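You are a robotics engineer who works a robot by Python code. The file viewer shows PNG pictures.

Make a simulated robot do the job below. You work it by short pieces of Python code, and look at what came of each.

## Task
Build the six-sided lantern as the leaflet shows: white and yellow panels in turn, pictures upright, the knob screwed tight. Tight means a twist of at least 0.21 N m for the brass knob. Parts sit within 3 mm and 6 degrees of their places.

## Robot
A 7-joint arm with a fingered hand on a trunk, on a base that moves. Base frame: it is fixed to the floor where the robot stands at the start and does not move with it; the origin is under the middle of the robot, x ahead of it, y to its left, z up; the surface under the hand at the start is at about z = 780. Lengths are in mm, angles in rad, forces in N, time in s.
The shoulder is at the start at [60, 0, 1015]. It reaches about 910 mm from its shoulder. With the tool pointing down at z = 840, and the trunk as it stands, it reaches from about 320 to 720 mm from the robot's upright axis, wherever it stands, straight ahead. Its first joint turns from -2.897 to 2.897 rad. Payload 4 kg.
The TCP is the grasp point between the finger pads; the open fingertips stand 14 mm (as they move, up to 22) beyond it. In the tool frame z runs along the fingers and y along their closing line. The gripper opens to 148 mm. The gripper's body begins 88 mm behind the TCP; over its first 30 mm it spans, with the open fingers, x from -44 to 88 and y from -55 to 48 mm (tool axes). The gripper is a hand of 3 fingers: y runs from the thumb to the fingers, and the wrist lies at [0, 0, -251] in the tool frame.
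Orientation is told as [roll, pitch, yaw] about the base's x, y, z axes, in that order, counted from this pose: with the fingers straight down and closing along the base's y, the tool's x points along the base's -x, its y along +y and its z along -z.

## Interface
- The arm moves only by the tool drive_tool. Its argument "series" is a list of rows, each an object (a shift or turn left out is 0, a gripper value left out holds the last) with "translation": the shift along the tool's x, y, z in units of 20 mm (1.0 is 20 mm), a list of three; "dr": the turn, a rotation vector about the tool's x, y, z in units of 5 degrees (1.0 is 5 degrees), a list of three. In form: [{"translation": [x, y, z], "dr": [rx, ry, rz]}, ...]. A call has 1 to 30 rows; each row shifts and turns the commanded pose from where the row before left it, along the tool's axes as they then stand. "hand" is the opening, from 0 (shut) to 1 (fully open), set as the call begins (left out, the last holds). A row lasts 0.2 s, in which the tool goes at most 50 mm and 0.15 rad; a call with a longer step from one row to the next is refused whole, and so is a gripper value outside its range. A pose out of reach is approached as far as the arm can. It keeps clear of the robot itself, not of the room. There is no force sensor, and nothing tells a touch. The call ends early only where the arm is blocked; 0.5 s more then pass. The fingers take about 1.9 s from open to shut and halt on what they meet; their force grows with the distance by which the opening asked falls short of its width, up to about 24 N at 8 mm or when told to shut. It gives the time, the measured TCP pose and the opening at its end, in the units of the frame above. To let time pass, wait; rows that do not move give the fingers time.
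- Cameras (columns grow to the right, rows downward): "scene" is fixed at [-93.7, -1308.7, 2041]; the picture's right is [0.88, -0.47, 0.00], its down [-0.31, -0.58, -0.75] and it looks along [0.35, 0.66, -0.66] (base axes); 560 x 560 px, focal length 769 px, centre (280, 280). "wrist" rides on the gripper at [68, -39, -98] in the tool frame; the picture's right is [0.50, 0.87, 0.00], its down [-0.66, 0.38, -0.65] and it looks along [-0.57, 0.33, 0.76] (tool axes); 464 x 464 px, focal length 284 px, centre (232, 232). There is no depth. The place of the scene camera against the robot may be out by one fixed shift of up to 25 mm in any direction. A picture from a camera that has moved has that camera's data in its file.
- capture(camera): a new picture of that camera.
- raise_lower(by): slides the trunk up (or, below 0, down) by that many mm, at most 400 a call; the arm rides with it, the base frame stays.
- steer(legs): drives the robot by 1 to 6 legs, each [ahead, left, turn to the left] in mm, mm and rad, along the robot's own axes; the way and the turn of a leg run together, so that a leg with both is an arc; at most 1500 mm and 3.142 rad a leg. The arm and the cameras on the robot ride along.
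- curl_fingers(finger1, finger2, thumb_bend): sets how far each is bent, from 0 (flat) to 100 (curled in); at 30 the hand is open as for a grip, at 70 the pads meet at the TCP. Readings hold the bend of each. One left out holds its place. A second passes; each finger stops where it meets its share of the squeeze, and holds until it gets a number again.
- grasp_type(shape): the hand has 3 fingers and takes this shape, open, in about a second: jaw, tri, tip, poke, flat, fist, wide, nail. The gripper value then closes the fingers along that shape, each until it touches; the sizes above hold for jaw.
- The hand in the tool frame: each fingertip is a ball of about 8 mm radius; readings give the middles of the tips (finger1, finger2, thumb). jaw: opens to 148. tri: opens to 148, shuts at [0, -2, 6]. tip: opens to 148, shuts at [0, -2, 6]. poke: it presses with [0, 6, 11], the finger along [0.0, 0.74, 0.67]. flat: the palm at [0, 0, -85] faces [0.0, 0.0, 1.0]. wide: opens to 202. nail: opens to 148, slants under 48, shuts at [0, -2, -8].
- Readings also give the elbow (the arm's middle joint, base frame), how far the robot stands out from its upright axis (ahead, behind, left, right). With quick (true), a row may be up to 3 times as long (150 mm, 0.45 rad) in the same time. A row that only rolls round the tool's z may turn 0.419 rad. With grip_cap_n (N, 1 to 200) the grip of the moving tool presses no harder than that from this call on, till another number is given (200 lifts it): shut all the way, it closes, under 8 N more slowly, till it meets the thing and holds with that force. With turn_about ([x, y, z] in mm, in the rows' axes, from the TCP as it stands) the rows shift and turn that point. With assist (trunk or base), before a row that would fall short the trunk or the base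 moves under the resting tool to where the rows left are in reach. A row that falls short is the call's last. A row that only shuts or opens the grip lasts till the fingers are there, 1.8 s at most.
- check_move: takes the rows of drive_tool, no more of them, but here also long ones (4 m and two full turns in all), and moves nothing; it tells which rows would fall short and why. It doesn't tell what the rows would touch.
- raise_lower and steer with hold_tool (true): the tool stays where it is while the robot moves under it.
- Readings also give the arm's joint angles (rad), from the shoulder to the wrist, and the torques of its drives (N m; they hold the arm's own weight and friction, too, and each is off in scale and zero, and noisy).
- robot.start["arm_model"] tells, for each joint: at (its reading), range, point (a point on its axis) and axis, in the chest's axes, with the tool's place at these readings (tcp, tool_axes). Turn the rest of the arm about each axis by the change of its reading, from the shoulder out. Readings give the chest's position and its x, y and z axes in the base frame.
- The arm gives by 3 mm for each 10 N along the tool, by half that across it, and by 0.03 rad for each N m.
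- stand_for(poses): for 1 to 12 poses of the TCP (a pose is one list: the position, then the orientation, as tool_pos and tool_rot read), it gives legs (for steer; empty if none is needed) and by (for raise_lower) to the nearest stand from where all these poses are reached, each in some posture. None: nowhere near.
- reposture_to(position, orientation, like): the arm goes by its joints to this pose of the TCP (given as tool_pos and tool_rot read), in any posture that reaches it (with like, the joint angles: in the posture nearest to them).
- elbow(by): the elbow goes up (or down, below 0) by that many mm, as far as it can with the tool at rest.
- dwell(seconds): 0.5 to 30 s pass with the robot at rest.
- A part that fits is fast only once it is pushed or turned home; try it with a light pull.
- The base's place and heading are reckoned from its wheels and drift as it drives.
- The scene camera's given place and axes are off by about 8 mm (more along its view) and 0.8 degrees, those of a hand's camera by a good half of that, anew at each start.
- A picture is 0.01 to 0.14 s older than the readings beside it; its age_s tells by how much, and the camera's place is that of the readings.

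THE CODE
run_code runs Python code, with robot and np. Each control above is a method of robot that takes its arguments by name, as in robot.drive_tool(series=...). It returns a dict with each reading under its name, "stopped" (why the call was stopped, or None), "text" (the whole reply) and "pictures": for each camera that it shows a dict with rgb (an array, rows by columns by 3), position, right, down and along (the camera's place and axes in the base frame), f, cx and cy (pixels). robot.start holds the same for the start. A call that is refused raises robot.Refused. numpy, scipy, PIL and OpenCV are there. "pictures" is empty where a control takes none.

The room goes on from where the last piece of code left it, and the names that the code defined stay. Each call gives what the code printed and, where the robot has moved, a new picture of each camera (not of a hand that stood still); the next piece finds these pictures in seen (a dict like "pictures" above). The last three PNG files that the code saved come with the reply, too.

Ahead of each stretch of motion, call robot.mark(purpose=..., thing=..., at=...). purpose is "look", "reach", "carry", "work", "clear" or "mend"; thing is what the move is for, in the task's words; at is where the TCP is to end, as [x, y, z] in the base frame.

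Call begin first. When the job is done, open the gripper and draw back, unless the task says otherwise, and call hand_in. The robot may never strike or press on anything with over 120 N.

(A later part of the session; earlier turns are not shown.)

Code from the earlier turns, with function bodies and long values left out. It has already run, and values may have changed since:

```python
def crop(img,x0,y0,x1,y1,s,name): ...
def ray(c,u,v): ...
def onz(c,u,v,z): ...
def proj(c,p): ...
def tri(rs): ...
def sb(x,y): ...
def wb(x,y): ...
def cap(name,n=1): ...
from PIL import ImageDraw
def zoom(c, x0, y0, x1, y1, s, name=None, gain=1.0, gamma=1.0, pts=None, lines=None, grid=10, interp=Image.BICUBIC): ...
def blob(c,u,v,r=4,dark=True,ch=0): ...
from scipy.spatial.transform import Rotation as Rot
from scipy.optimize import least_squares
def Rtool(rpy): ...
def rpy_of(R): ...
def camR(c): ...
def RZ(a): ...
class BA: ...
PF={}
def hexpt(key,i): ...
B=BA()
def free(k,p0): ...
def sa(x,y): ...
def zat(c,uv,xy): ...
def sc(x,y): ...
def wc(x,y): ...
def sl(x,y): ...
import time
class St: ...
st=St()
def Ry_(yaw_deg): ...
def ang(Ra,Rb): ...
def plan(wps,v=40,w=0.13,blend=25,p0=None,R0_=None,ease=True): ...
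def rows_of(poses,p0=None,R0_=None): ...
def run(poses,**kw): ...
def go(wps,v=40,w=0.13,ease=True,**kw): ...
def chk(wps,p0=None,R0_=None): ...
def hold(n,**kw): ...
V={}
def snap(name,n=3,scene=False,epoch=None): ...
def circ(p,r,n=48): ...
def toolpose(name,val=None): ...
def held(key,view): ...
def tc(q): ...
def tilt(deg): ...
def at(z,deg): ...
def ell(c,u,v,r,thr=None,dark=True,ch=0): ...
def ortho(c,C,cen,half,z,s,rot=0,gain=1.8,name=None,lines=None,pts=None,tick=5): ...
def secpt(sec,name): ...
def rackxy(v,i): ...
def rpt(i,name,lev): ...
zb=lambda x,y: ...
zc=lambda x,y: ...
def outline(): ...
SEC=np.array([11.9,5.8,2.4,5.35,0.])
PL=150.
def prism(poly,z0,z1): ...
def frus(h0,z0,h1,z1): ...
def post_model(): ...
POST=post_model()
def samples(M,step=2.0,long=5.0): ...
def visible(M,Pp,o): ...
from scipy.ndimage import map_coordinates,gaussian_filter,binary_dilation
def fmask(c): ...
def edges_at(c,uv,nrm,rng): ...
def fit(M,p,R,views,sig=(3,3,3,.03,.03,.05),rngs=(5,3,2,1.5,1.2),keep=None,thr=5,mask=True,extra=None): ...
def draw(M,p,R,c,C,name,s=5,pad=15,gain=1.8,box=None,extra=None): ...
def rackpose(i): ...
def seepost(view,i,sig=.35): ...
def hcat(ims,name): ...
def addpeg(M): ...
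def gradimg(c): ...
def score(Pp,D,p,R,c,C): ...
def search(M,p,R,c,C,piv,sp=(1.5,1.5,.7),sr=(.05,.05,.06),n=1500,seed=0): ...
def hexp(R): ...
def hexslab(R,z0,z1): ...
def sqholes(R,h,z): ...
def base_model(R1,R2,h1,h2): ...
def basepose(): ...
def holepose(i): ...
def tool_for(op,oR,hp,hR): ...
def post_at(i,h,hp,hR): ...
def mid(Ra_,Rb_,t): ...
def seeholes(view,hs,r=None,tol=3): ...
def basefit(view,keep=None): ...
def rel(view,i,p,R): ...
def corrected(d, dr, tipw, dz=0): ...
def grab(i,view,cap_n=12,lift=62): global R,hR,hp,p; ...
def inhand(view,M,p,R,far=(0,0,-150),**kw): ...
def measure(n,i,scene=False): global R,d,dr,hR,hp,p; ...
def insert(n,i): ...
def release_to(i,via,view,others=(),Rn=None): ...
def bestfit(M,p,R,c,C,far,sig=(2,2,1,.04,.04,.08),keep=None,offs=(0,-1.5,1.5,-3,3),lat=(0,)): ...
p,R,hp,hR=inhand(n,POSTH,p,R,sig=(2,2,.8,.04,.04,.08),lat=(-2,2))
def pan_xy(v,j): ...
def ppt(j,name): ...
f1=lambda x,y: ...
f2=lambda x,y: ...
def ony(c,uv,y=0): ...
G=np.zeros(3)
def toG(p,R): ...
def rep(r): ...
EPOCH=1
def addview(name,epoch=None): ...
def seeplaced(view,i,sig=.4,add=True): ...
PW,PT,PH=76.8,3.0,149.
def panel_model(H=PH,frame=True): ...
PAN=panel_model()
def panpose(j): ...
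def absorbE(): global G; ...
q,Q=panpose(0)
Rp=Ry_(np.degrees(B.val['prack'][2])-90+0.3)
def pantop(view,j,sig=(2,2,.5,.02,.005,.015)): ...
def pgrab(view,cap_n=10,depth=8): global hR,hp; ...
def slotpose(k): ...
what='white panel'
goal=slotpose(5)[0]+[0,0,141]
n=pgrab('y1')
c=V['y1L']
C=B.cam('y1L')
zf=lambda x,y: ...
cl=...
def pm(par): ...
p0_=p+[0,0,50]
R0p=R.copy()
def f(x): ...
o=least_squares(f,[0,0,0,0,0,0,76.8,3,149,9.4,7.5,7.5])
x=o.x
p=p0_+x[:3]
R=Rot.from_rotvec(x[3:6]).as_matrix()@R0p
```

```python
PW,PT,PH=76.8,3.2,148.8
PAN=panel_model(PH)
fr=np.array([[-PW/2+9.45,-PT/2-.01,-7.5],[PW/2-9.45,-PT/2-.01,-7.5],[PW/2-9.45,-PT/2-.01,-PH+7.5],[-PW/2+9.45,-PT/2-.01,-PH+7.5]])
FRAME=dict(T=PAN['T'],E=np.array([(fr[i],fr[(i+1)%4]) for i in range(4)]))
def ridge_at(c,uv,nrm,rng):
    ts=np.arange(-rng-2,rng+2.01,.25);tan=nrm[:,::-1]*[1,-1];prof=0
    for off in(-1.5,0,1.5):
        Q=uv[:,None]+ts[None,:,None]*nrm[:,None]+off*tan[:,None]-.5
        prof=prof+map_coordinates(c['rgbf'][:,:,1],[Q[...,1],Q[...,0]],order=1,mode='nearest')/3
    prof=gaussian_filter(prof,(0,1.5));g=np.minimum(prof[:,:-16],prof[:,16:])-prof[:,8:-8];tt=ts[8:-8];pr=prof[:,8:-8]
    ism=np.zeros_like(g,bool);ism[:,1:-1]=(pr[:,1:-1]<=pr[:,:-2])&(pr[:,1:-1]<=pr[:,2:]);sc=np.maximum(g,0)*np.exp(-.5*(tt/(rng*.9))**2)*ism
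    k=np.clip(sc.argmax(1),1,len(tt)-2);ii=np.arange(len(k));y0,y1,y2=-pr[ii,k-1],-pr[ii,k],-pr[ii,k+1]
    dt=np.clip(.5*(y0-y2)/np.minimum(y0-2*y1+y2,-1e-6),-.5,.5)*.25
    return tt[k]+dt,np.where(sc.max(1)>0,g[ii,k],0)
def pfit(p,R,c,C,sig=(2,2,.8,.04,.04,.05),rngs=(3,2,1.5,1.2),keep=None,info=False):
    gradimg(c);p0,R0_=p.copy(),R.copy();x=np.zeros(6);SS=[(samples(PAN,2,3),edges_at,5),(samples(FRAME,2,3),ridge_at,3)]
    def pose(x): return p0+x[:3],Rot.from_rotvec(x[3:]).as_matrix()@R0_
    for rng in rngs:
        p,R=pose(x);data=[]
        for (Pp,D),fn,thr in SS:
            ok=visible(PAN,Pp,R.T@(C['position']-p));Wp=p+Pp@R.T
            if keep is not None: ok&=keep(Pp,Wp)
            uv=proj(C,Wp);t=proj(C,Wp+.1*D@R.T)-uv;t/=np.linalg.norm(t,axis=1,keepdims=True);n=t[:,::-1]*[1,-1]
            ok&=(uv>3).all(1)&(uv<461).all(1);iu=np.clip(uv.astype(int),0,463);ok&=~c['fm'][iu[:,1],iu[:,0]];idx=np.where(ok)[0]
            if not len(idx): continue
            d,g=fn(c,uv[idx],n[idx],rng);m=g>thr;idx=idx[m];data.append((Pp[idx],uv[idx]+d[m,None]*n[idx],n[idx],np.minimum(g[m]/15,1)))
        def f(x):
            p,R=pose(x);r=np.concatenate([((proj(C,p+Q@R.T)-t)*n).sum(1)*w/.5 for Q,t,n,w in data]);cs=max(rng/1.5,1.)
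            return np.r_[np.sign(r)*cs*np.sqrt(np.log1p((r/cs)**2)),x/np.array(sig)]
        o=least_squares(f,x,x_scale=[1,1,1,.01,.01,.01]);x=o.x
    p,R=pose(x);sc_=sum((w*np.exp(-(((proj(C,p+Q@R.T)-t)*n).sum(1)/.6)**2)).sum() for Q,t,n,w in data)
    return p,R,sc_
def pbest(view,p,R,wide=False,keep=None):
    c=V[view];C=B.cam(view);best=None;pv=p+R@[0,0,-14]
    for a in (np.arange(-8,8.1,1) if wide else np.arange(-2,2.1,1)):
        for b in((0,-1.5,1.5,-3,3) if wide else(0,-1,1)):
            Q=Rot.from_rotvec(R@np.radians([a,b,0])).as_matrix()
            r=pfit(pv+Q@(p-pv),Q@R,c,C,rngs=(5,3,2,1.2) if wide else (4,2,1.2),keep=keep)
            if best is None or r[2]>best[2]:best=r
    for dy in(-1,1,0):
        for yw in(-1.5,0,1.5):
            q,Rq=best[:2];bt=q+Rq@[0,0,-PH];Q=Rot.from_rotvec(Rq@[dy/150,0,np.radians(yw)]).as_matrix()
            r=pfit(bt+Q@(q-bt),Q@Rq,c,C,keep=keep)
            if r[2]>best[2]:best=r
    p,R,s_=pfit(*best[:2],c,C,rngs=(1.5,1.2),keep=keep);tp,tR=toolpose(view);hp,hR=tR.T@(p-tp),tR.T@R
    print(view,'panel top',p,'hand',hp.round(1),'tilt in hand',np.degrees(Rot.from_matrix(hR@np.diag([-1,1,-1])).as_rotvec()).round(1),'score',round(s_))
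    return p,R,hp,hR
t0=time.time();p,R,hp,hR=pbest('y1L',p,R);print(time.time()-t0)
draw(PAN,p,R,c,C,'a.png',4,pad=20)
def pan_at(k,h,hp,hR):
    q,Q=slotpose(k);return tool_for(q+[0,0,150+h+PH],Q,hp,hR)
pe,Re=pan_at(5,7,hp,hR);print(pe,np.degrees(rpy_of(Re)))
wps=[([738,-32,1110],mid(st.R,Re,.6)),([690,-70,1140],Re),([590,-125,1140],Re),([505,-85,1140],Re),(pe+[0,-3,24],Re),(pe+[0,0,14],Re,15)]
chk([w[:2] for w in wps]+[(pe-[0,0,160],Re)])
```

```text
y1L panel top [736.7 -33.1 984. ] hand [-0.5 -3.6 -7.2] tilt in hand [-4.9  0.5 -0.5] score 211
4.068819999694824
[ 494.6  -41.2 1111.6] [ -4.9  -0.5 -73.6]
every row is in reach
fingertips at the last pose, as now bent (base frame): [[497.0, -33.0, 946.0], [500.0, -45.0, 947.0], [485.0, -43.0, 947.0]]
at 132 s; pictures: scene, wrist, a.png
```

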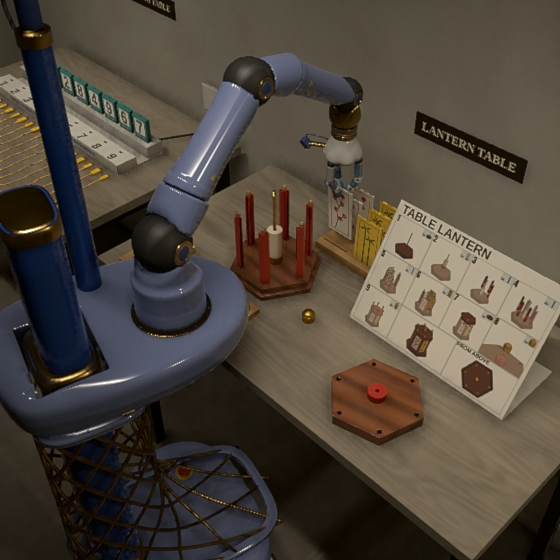

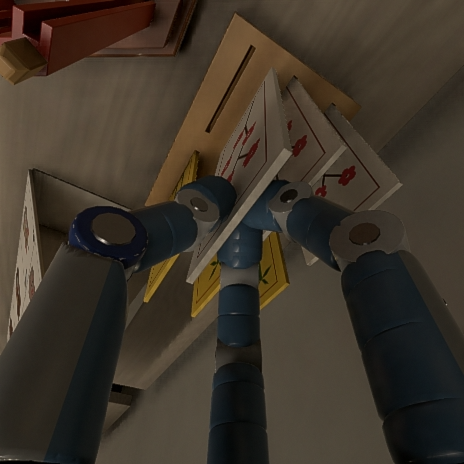

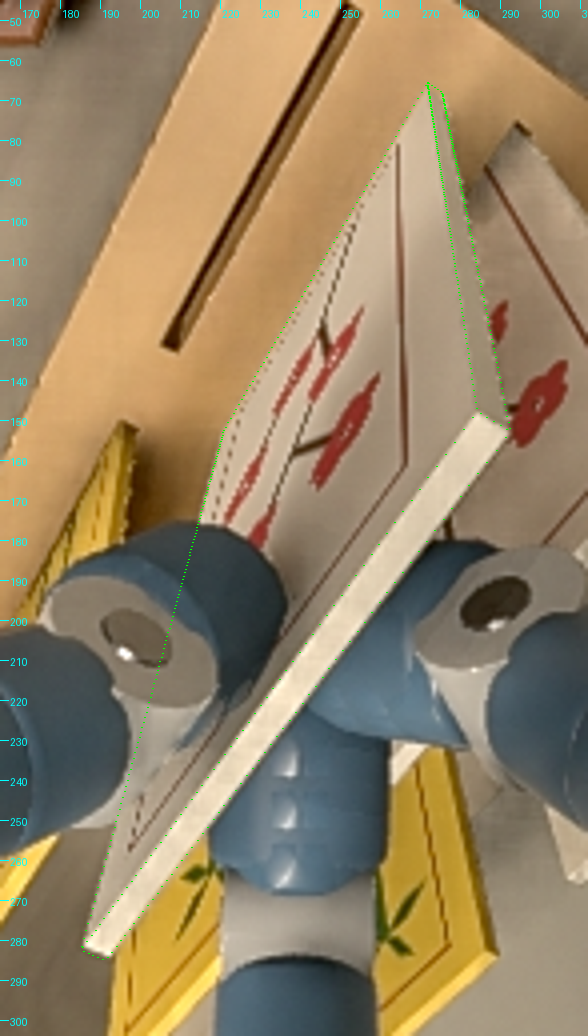

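```python
def occl(Ms):
    # keep-function maker: world points not hidden by the given posed models
    def mk(C):
        def keep(Pp,Wp):
            ok=np.ones(len(Wp),bool)
            for M,q,Q in Ms: ok&=visible(M,(Wp-q)@Q,Q.T@(C['position']-q))
            return ok
        return keep
    return mk
def fat(M,k=1.5):
    T=M['T'].copy();T[...,0]+=np.sign(T[...,0])*k*.6;T[...,1]+=np.sign(T[...,1])*k*.6;T[...,2]+=np.where(T[...,2]<-50,-k,k);return dict(T=T)
placed={}
def pmeasure(n,k,scene=False,wide=False,inside=False,new=True):
    global p,R,hp,hR,errs,gpts,tops
    if new: snap(n,scene=scene);addview(n)
    c=V[n];C=B.cam(n);tp,tR=toolpose(n);q,Q=slotpose(k)
    kp=(lambda A,W:(W[:,2]>966)|(np.abs(A[:,0])<30)) if inside else None
    p,R,hp,hR=pbest(n,tp+tR@hp,tR@hR,wide=wide,keep=kp)
    ko=occl([(fat(PAN),p,R)]+[(fat(PAN,1),*v) for v in placed.values()])(C);tops=[];gpts=[]
    for i,sd in((k,1),((k+1)%6,-1)):
        h,Hh=holepose(i);t0=h+[0,0,150]
        a,A,inf=fit(POST,t0,Hh,[(c,C)],sig=(1.5,1.5,.4,.006,.006,.04),rngs=(3,2,1.5,1.2),keep=ko);tops.append((a,A))
        # groove floor middle of the arm that faces the other post
        arm=Hh.T@(q-h);arm=np.array([np.sign(arm[0])*np.sin(np.pi/3),.5,0]);g=a+A@(arm*SEC[1]);gpts.append(g)
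        print('  post',i,'top off (along,inward)',(Q.T@(a-t0)).round(2).tolist(),'yaw',np.degrees(Rot.from_matrix(A@Hh.T).as_rotvec()[2]).round(1),inf['n'],inf['rms'])
    gpts.sort(key=lambda g:(g-q)@Q[:,0]);zt=np.mean([g[2] for g in gpts])
    cs=[]
    for sx in(-1,1):
        b=p+R@[sx*PW/2,0,-PH];t=p+R@[sx*PW/2,0,0]
        cs.append(b if b[2]>zt else b+(t-b)*(zt-b[2])/(t[2]-b[2]))
    cs.sort(key=lambda g:(g-q)@Q[:,0]);errs=np.array([Q.T@(g-b) for g,b in zip(gpts,cs)])
    print('  groove-corner (along,inward,z): ',errs.round(2).tolist(),'| lean (deg about along, inward)',np.degrees(Q.T@np.cross(R[:,2],[0,0,1]))[:2].round(2),'bottom z',(p+R@[0,0,-PH])[2].round(1))
    ims=[]
    for a,A in tops:
        u,v=proj(C,a);box=(int(u-28),int(v-28),int(u+28),int(v+28));im=draw(POST,a,A,c,C,None,10,box=box);dd=ImageDraw.Draw(im)
        Pp,D=samples(PAN,.5,.6);ok=visible(PAN,Pp,R.T@(C['position']-p))
        for uu,vv in proj(C,p+Pp[ok]@R.T):dd.ellipse([(uu-box[0])*10-1,(vv-box[1])*10-1,(uu-box[0])*10+1,(vv-box[1])*10+1],fill=(0,120,255))
        ims.append(im)
    hcat(ims+[draw(PAN,p,R,c,C,None,2,pad=25)],'a.png')
go(wps,v=40)
pmeasure('y2',5,scene=True)
```

```text
t 135.7 pos [ 495.3  -42.5 1128. ] rpy [ -5.   -0.6 -74. ] err [ 0.7 -1.3  2.4] deg [-0.11, 0.08, -0.37] w 0.0 stopped None
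   q [-0.618, 0.038, -0.016, 1.99, 0.021, 1.201, 0.319] tq [-0.13, -7.77, -0.19, -6.33, 0.08, 0.15, 0.05] chestz 1152.8
y2 panel top [ 491.2  -43.7 1135.8] hand [-0.3 -3.7 -7.9] tilt in hand [-5.3  0.5 -0.9] score 213
  post 5 top off (along,inward) [-0.05, 0.16, 0.02] yaw 1.6 [171] 0.49
  post 0 top off (along,inward) [0.46, 0.31, 0.03] yaw -0.5 [154] 0.43
  groove-corner (along,inward,z):  [[-2.0, 0.82, -23.66], [0.13, 0.64, -23.72]] | lean (deg about along, inward) [-0.2  0.1] bottom z 987.0
at 136 s; pictures: scene, wrist, a.png
```

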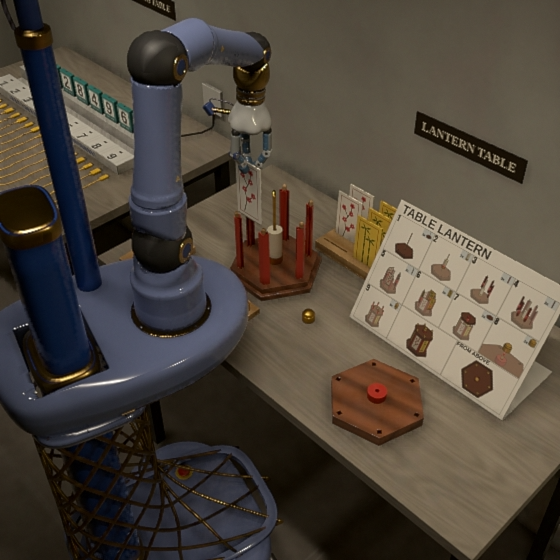

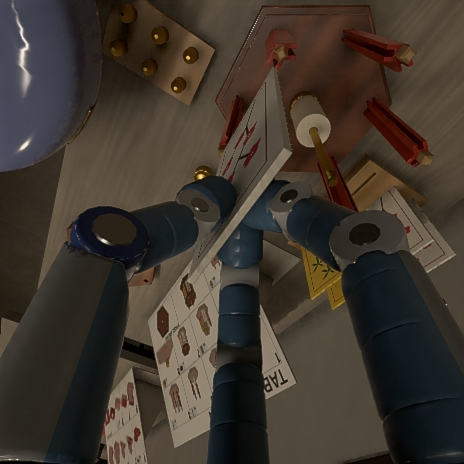

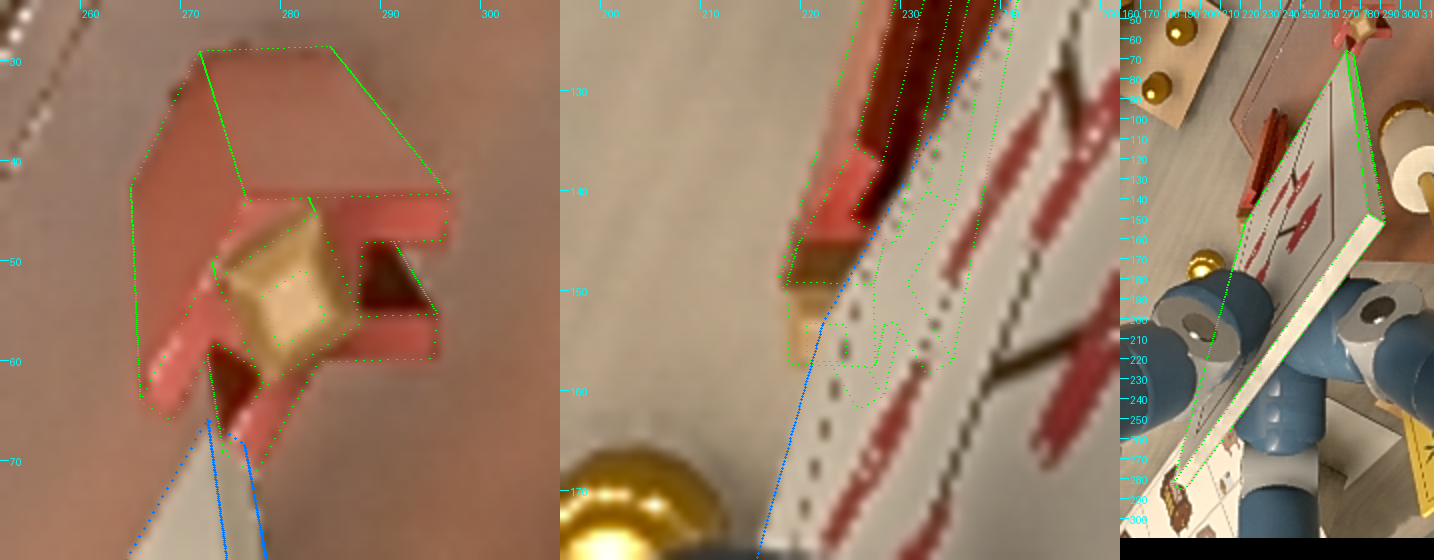

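```python
def pcorr(k,dz,lean=True,gain=1.):
    q,Q=slotpose(k);e=errs.mean(0);yaw=(errs[1,1]-errs[0,1])/PW
    dr=np.array([0,0,yaw])+(np.cross(R[:,2],[0,0,1]) if lean else 0)
    b=p+R@[0,0,-PH]
    if b[2]<963: b=b+(p-b)*(963-b[2])/(p[2]-b[2])
    return corrected(gain*Q@[e[0],e[1],0],gain*dr,b,dz)
pc,Rc=pcorr(5,0);h=errs[:,2].mean()
go([(pc+[0,0,-5],Rc,6),(pc+[0,0,h+3.5],Rc,7)])
pmeasure('y3',5)
```

```text
t 137.2 pos [ 497.   -38.3 1107.2] rpy [ -5.   -0.6 -73.8] err [1.4 1.8 1.8] deg [-0.06, -0.13, -0.06] w 0.0 stopped None
   q [-0.618, 0.072, -0.01, 2.021, 0.023, 1.136, 0.321] tq [-0.18, -8.65, -0.19, -5.81, 0.03, 0.1, 0.06] chestz 1152.8
y3 panel top [ 492.8  -39.6 1114.5] hand [-0.3 -3.6 -7.8] tilt in hand [-5.2  0.5 -0.9] score 213
  post 5 top off (along,inward) [-0.92, 0.23, -0.05] yaw 1.6 [167] 0.48
  post 0 top off (along,inward) [-0.65, 0.63, -0.04] yaw -0.3 [165] 0.48
  groove-corner (along,inward,z):  [[0.79, -1.3, -2.46], [2.68, -1.36, -2.41]] | lean (deg about along, inward) [-0.1 -0. ] bottom z 965.7
at 137 s; pictures: scene, wrist, a.png
```

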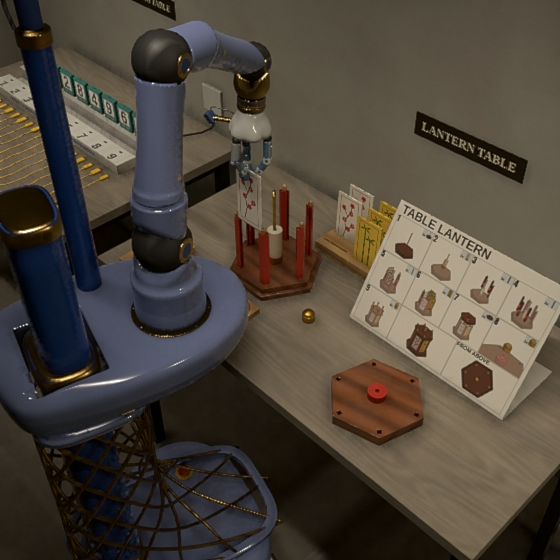

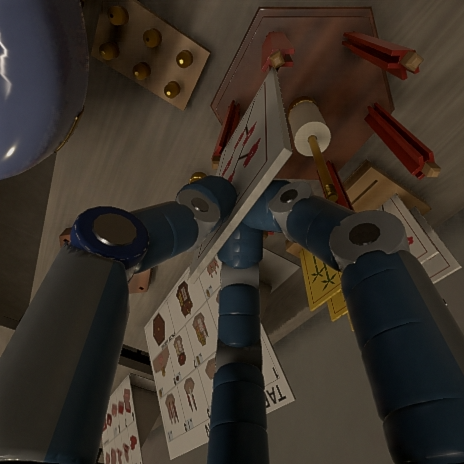

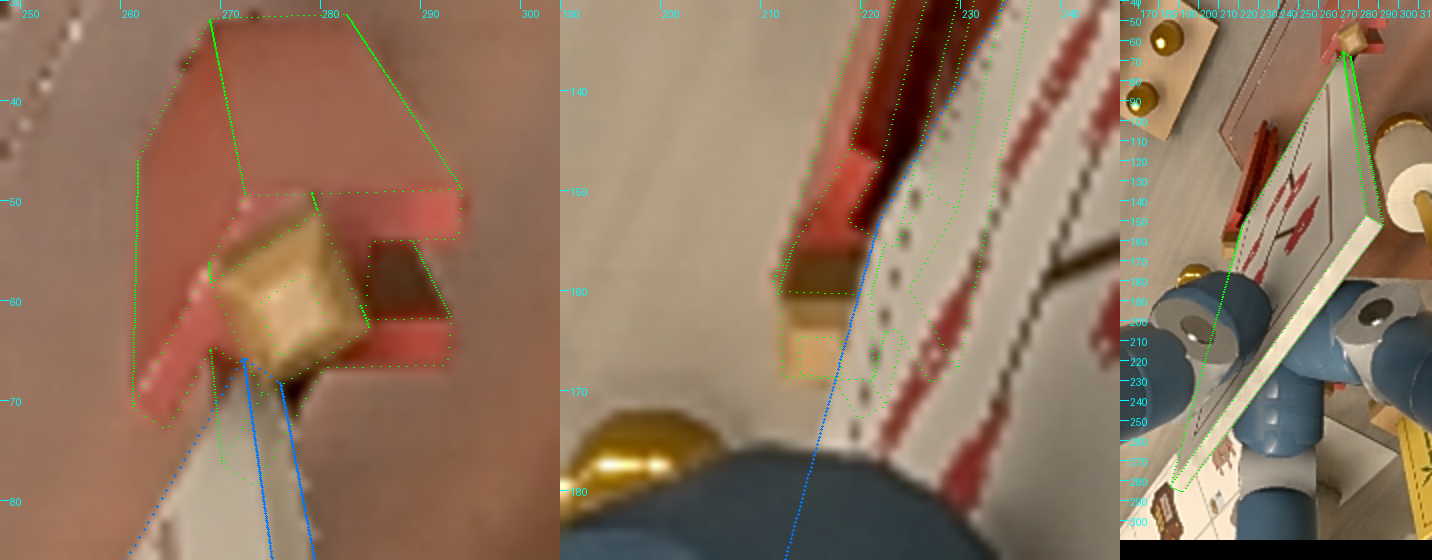

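```python
pc,Rc=pcorr(5,-0.8,lean=False,gain=.85);print(pc-st.p)
go([(pc,Rc,2)])
pmeasure('y4',5)
```

```text
[-0.7 -1.7 -0.8]
t 137.9 pos [ 495.4  -41.1 1105.1] rpy [ -5.   -0.7 -74.1] err [0.5 0.8 0.5] deg [-0.17, -0.17, -0.26] w 0.0 stopped None
   q [-0.618, 0.066, -0.012, 2.03, 0.023, 1.133, 0.319] tq [-0.07, -8.58, -0.21, -5.8, 0.02, 0.15, 0.06] chestz 1152.8
y4 panel top [ 491.9  -41.4 1113.5] hand [-0.2 -3.7 -7.9] tilt in hand [-5.3  0.5 -1. ] score 209
  post 5 top off (along,inward) [-0.74, 0.55, -0.08] yaw 0.9 [170] 0.49
  post 0 top off (along,inward) [-0.02, 0.54, 0.01] yaw -0.4 [157] 0.48
  groove-corner (along,inward,z):  [[-0.6, -0.09, -1.45], [1.75, -0.42, -1.39]] | lean (deg about along, inward) [-0.2  0. ] bottom z 964.7
at 138 s; pictures: scene, wrist, a.png
```

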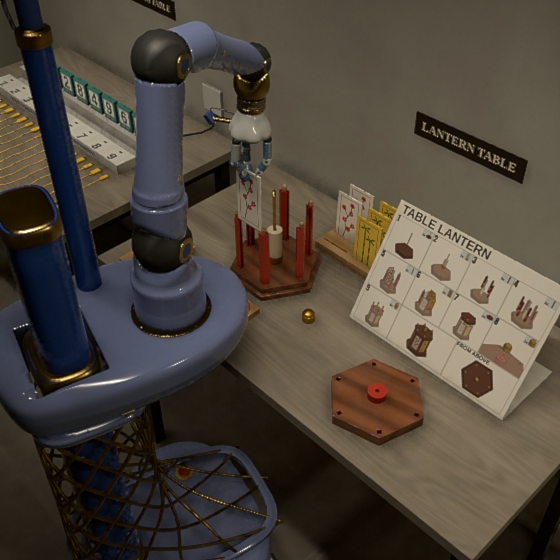

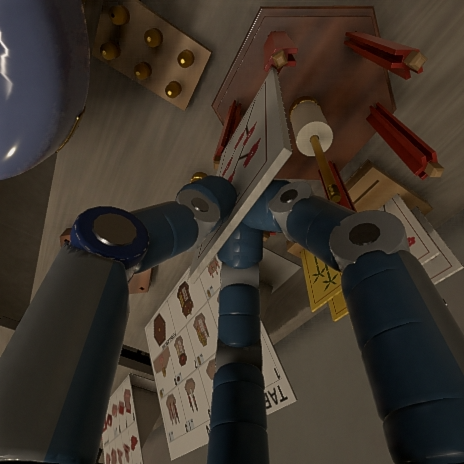

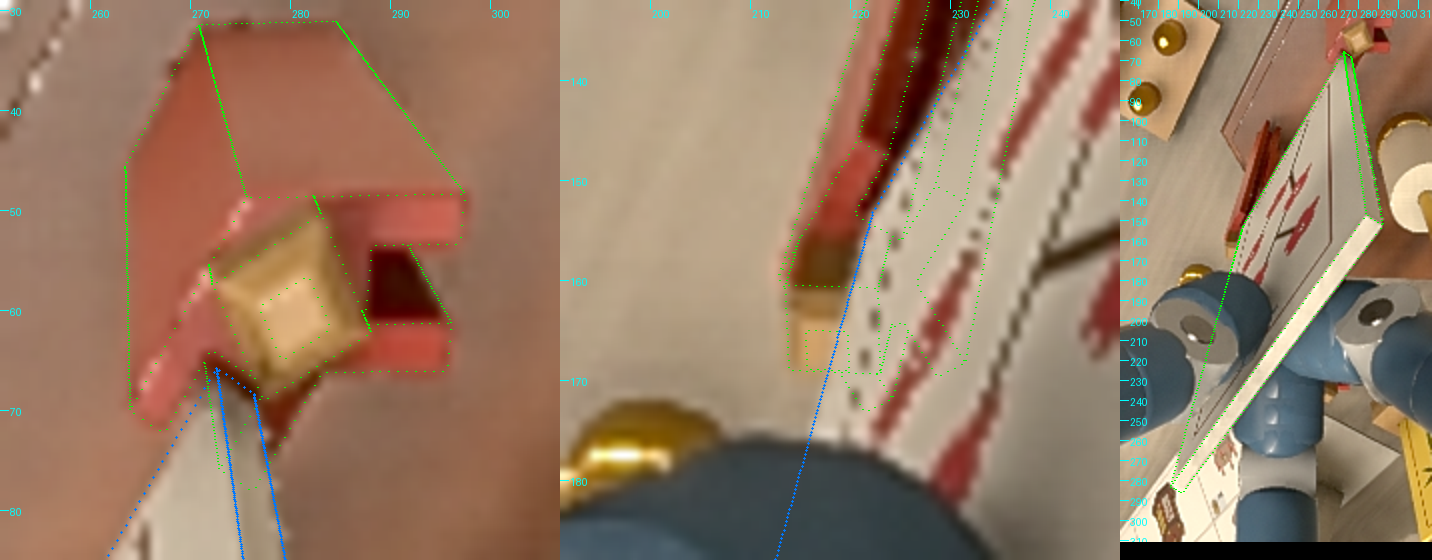

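```python
pc,Rc=pcorr(5,0,lean=False,gain=.9)
go([(pc,Rc,1),(pc+[0,0,-7.5],Rc,2.5)])
pmeasure('y5',5,inside=True)
```

```text
t 139.2 pos [ 495.   -42.7 1098.3] rpy [ -5.2  -0.5 -74.4] err [ 0.1 -0.3  1.2] deg [-0.04, -0.01, -0.32] w 0.0 stopped None
   q [-0.614, 0.073, -0.012, 2.046, 0.023, 1.11, 0.323] tq [-0.06, -7.85, -0.09, -5.72, -0.01, 0.12, 0.07] chestz 1152.8
y5 panel top [ 490.9  -43.5 1107. ] hand [-0.1 -3.9 -8.5] tilt in hand [-5.3  0.6 -1. ] score 195
  post 5 top off (along,inward) [-0.51, -0.64, -0.06] yaw 1.3 [158] 0.47
  post 0 top off (along,inward) [-0.4, 1.35, -0.05] yaw 11.1 [126] 0.58
  groove-corner (along,inward,z):  [[-1.73, 0.1, -0.01], [0.11, 1.18, 0.01]] | lean (deg about along, inward) [-0.2 -0.1] bottom z 958.2
at 139 s; pictures: scene, wrist, a.png
```

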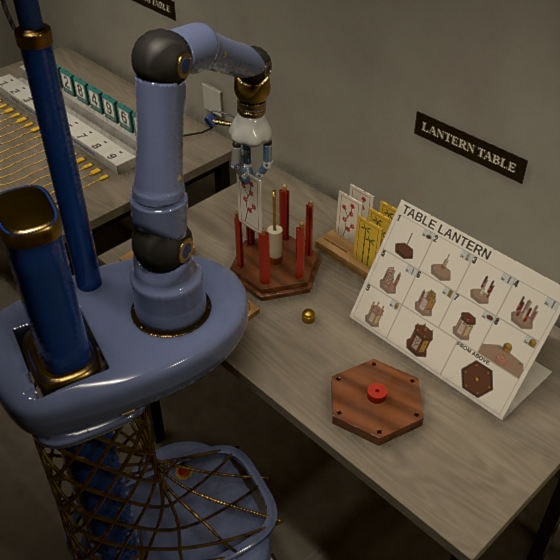

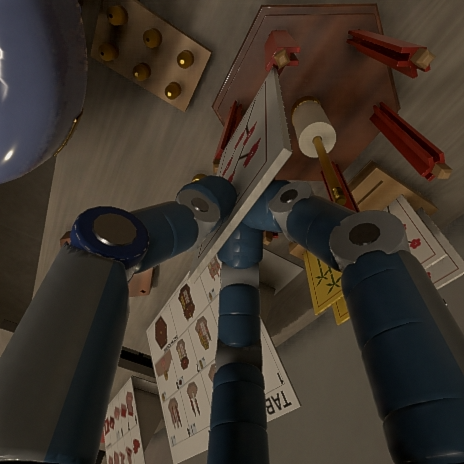

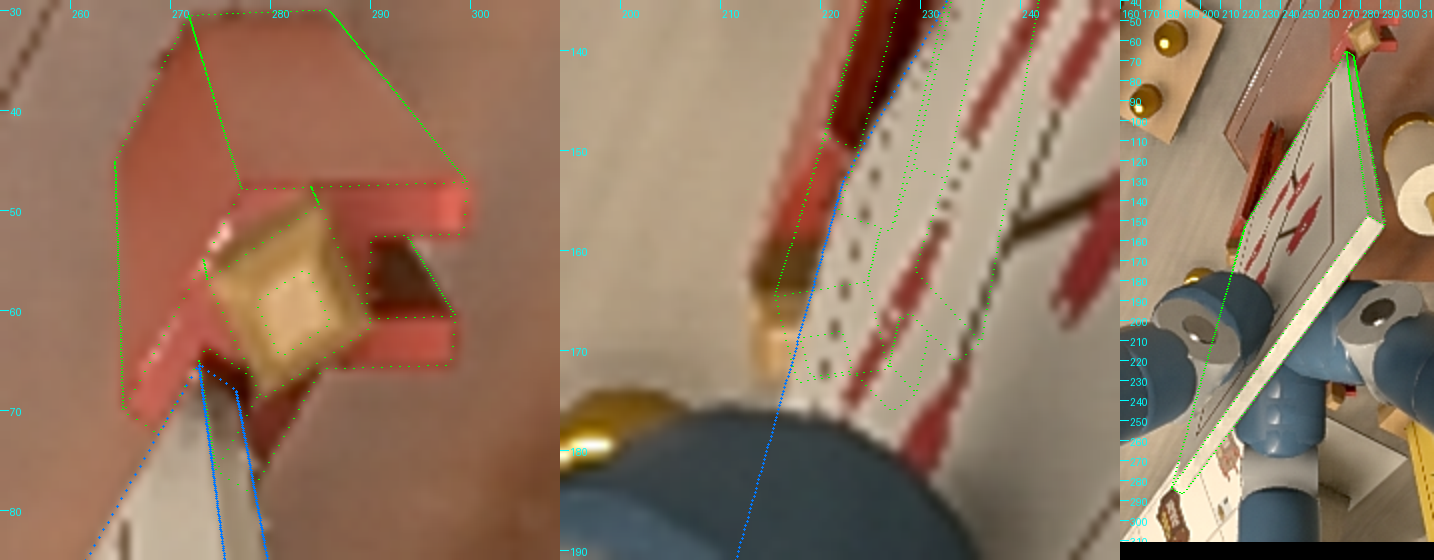

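```python
go([(st.p+[0.2,0.4,-8],st.R,5),(st.p+[0.2,0.4,-60],st.R,16)])
pmeasure('y6',5,inside=True)
```

```text
t 141.1 pos [ 496.5  -41.2 1039.7] rpy [ -5.2  -0.5 -74.4] err [1.4 0.8 2.6] deg [-0.04, -0.01, -0.32] w 0.0 stopped None
   q [-0.611, 0.171, -0.007, 2.135, 0.026, 0.923, 0.319] tq [-0.4, -8.98, -0.01, -5.27, 0.0, 0.12, 0.08] chestz 1152.8
y6 panel top [ 492.6  -41.4 1047.5] hand [-0.1 -3.8 -8.3] tilt in hand [-5.   0.7 -1.2] score 132
  post 5 top off (along,inward) [-0.62, 0.96, 0.18] yaw 1.0 [154] 0.49
  post 0 top off (along,inward) [-0.45, 0.73, -0.01] yaw -0.4 [84] 0.41
  groove-corner (along,inward,z):  [[-0.16, 0.25, 0.09], [1.63, -0.02, -0.09]] | lean (deg about along, inward) [ 0.1 -0.3] bottom z 898.7
at 141 s; pictures: scene, wrist, a.png
```

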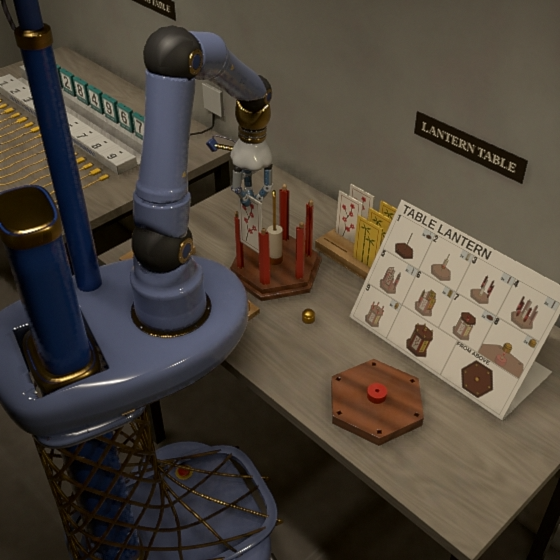

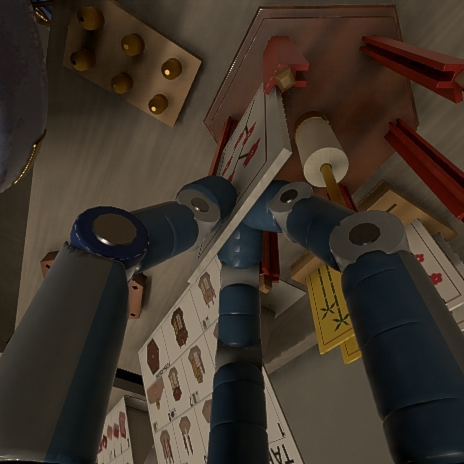

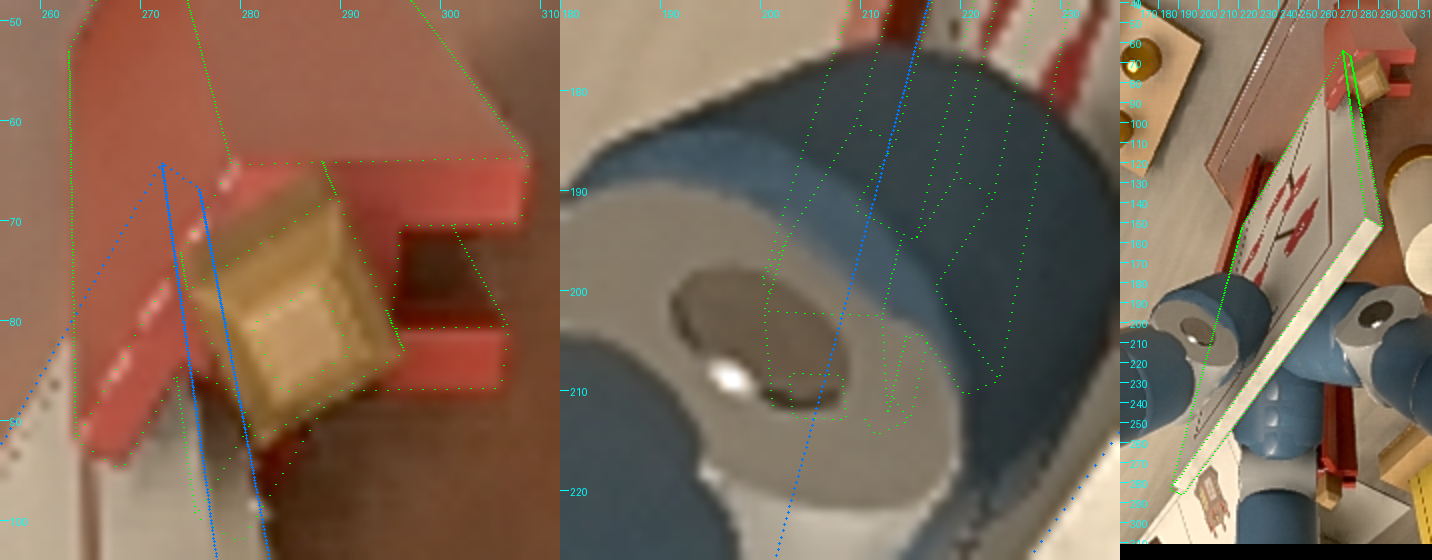

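```python
q,Q=slotpose(5);sh=Q@[0.6,0,0]
go([(st.p+sh+[0,0,-70],st.R,18),(st.p+sh+[0,0,-87],st.R,7)])
pmeasure('y7',5,inside=True,scene=True)
zoom(V['sy7'],215,170,335,305,6,'b.png',1.4)
```

```text
t 143.0 pos [496.1 -41.5 956.1] rpy [ -5.   -0.4 -74.4] err [0.9 1.1 6. ] deg [0.11, -0.09, -0.32] w 0.0 stopped None
   q [-0.637, 0.353, -0.042, 2.211, 0.056, 0.665, 0.284] tq [0.46, -7.1, -0.72, -1.93, -0.33, 0.08, 0.05] chestz 1152.8
y7 panel top [492.7 -42.1 965.1] hand [ 0.1 -3.7 -9.5] tilt in hand [-4.8 -5.   0.6] score 58
  post 5 top off (along,inward) [-0.49, 0.68, 0.51] yaw 0.7 [132] 0.53
  post 0 top off (along,inward) [1.36, 1.16, 0.3] yaw -0.5 [81] 0.53
  groove-corner (along,inward,z):  [[-1.17, -1.12, 0.09], [1.97, 1.37, -0.09]] | lean (deg about along, inward) [0.4 5.5] bottom z 817.0
at 143 s; pictures: scene, wrist, a.png, b.png
```

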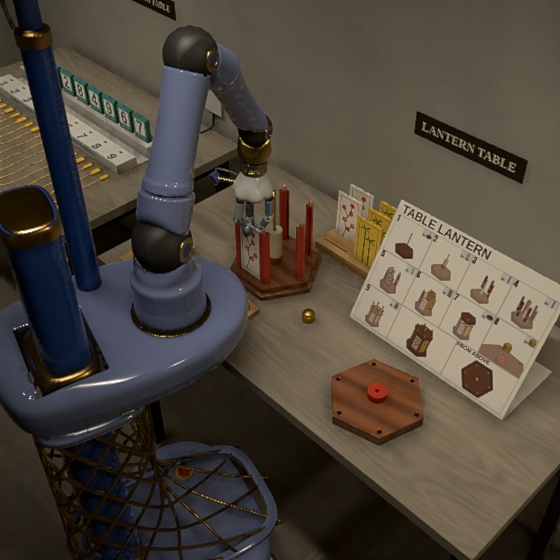

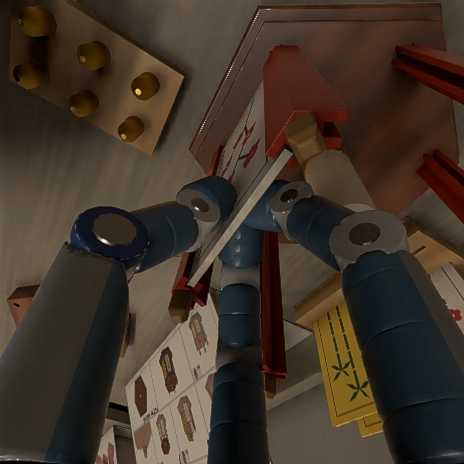

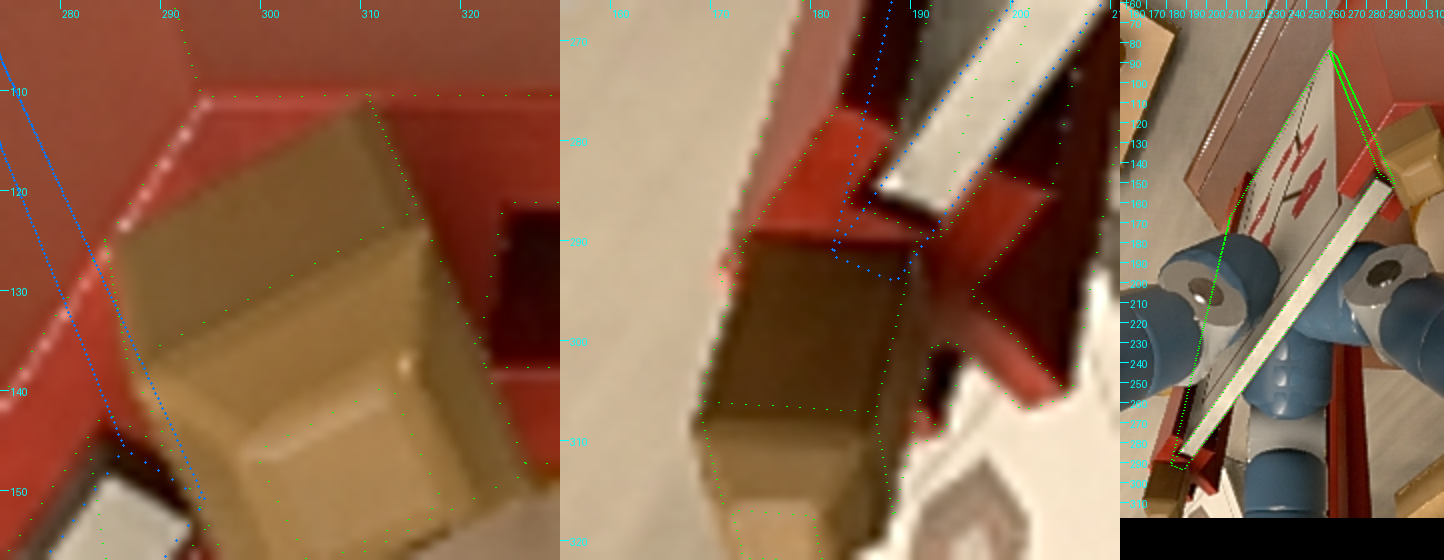

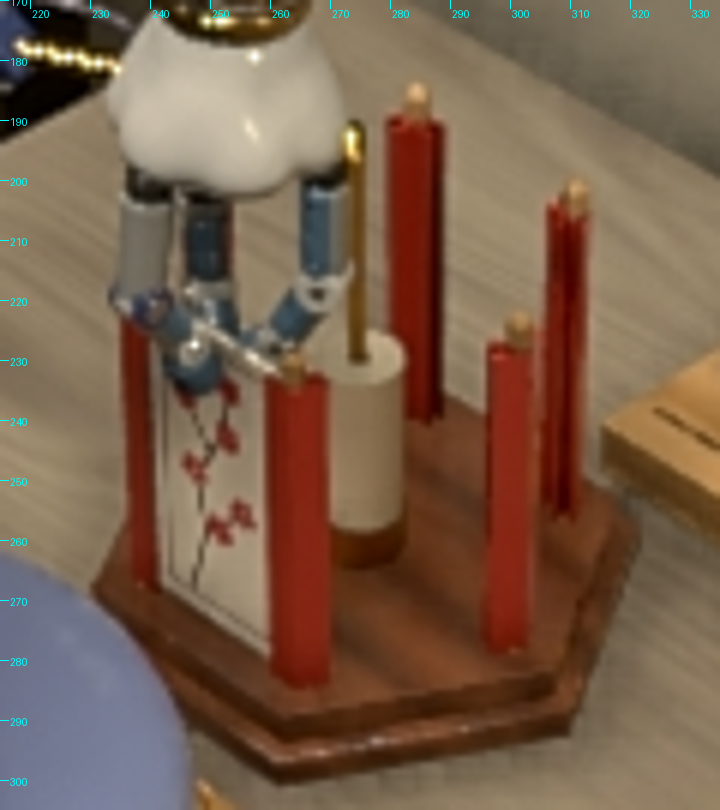

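```python
def prelease(k):
    q,Q=slotpose(k);placed[k]=(q+[0,0,PH+.5],Q)
    robot.mark(purpose='clear',thing=what,at=[float(st.p[0]),float(st.p[1]),1005.])
    q1=st.p+[0,0,2.5];run([(q1,st.R)]*3,hand=0.16)
    if st.last['gripper_width']<15: hold(2)
def pnext(j,via,view,Rn=None):
    global p,R
    Rn=Rp if Rn is None else Rn
    q,Q=panpose(j);up=st.p-st.R[:,2]*50
    robot.mark(purpose='reach',thing=what,at=[float(q[0]),float(q[1]),926.])
    go([(up,st.R,25)]+via+[(np.r_[q[:2]-[18,6],1010],Rn),(np.r_[q[:2],966],Rn,25)],v=45,w=.145)
    c=snap(view,scene=True);addview(view);p,R=pantop(view,j);draw(PAN,p,R,c,B.cam(view),'b.png',3,pad=30)
prelease(5)
pnext(1,[([545,-45,1062],Rp),([660,-35,1055],Rp)],'z1')
```

```text
t 144.1 pos [495.8 -41.7 954.4] rpy [ -5.2  -0.5 -74.4] err [0.6 0.9 1.8] deg [-0.04, -0.01, -0.32] w 21.5 stopped None
   q [-0.639, 0.353, -0.042, 2.215, 0.056, 0.661, 0.284] tq [-0.39, -10.74, -0.11, -4.26, 0.01, 0.25, 0.08] chestz 1152.5
t 147.3 pos [778.3 -22.4 966.7] rpy [  0.   -0.1 -73.8] err [-0.2 -1.7  0.7] deg [-0.06, -0.02, -0.05] w 22.5 stopped None
   q [-0.401, 0.922, -0.072, 1.105, 0.063, 1.117, 0.054] tq [-0.17, -19.19, -0.37, -6.03, 0.01, 0.03, 0.06] chestz 1152.6
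z1 panel 1 [777.3 -20.1 934.4] [-1.1  0.2 -0. ] {'n': [86], 'rms': 0.62, 'sd': [0.13, 0.11, 0.35, 0.12, 0.21, 0.14]}
at 147 s; pictures: scene, wrist, b.png
```

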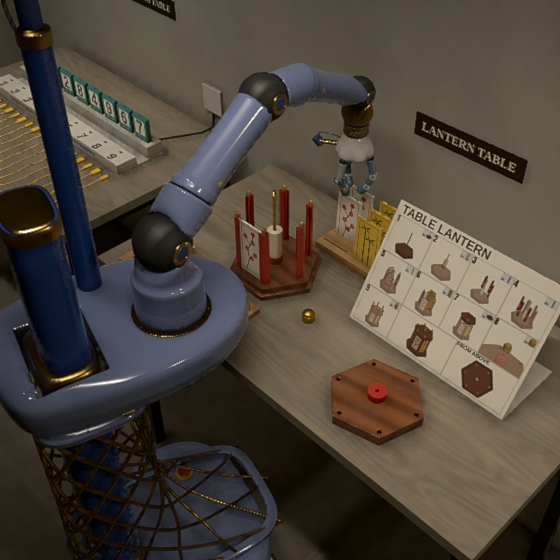

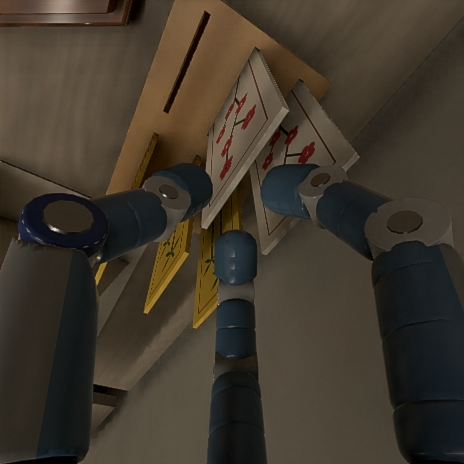

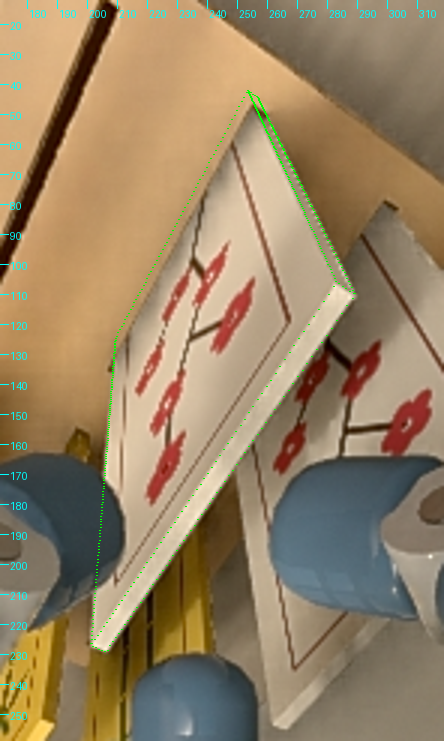

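```python
goal=slotpose(3)[0]+[0,0,141]
q0=p.copy();n=pgrab('z1')
p,R,hp,hR=pbest(n,q0+[-1,0,49.5],Rot.from_rotvec(panpose(1)[1][:,0]*np.radians(3)).as_matrix()@panpose(1)[1],wide=True)
draw(PAN,p,R,V[n],B.cam(n),'a.png',3,pad=20)
```

```text
t 148.5 pos [781.3 -19.6 927.5] rpy [  0.   -0.1 -73.8] err [ 1.3 -1.   1.5] deg [-0.06, -0.02, -0.05] w 22.5 stopped None
   q [-0.401, 0.988, -0.068, 1.108, 0.065, 1.047, 0.056] tq [-0.34, -19.57, -0.34, -5.75, 0.0, 0.02, 0.08] chestz 1152.6
t 149.8 pos [781.3 -19.7 927.5] rpy [  0.   -0.1 -73.8] err [ 1.3 -1.1  1.5] deg [-0.06, -0.02, -0.05] w 0.6 stopped None
   q [-0.401, 0.988, -0.068, 1.108, 0.065, 1.047, 0.056] tq [-0.28, -19.04, -0.41, -6.25, -0.01, 0.07, 0.08] chestz 1152.6
[[6.5, 5.4, 6.5], [-6.1, 5.9, 5.3], [0.4, -9.2, 6.3]]
t 151.4 pos [781.4 -20.  978. ] rpy [  0.   -0.1 -73.8] err [ 1.4 -1.4  2. ] deg [-0.06, -0.02, -0.05] w 0.3 stopped None
   q [-0.401, 0.916, -0.068, 1.082, 0.059, 1.145, 0.059] tq [-0.28, -18.47, -0.36, -6.56, 0.02, 0.15, 0.09] chestz 1152.6
[[6.1, 4.7, 5.5], [-6.2, 4.2, 5.2], [0.4, -9.1, 7.0]]
z1L panel top [776.3 -20.9 985.3] hand [ 0.  -4.2 -8.3] tilt in hand [-4.  -0.5  1.3] score 227
at 151 s; pictures: scene, wrist, a.png
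```

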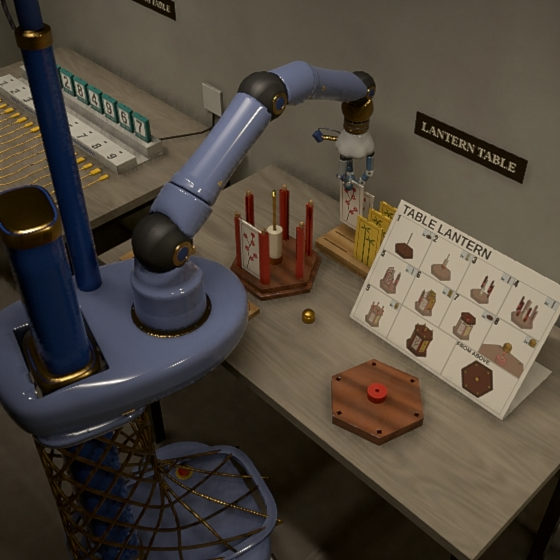

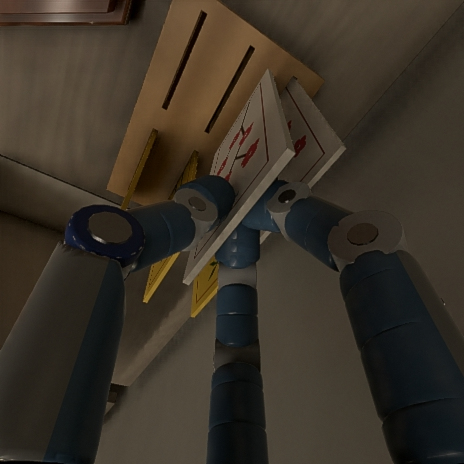

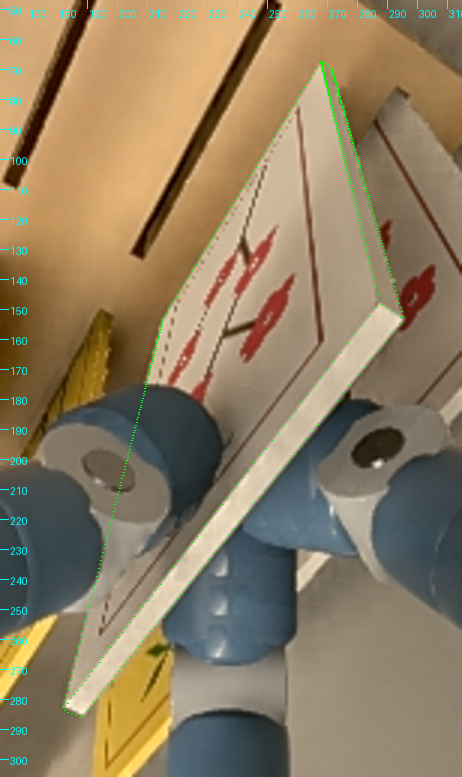

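```python
pe,Re=pan_at(3,17,hp,hR);print(pe,np.degrees(rpy_of(Re)))
wps=[([765,-22,1100],st.R),([720,25,1142],mid(st.R,Re,.35)),([630,70,1145],mid(st.R,Re,.9)),(pe+[0,0,20],Re),(pe,Re,10)]
go(wps,v=40,w=.145)
pmeasure('z2',3,scene=True)
draw(PAN,p,R,V['sz2'],B.cam('S0'),'b.png',10,pad=10,gain=1.3)
```

```text
[ 583.6   52.4 1120.6] [ -4.    0.6 168.1]
t 156.1 pos [ 587.1   50.9 1121.7] rpy [ -4.2   0.5 168.1] err [ 3.4 -1.5  1.1] deg [0.27, 0.02, -0.03] w 1.1 stopped None
   q [-1.018, 0.333, -0.468, 1.663, 0.213, 1.127, 2.276] tq [-0.21, -11.48, -1.11, -6.74, 0.04, 0.05, 0.04] chestz 1154.9
z2 panel top [ 587.9   56.7 1132.2] hand [  0.8  -5.5 -10.6] tilt in hand [-4.2 -0.6  0.5] score 203
  post 3 top off (along,inward) [-0.24, -0.45, -0.04] yaw -0.2 [135] 0.48
  post 4 top off (along,inward) [-0.03, -0.43, -0.04] yaw 0.4 [163] 0.45
  groove-corner (along,inward,z):  [[2.11, 1.57, -20.11], [3.95, 0.62, -20.17]] | lean (deg about along, inward) [0.  0.1] bottom z 983.4
at 156 s; pictures: scene, wrist, a.png, b.png
```

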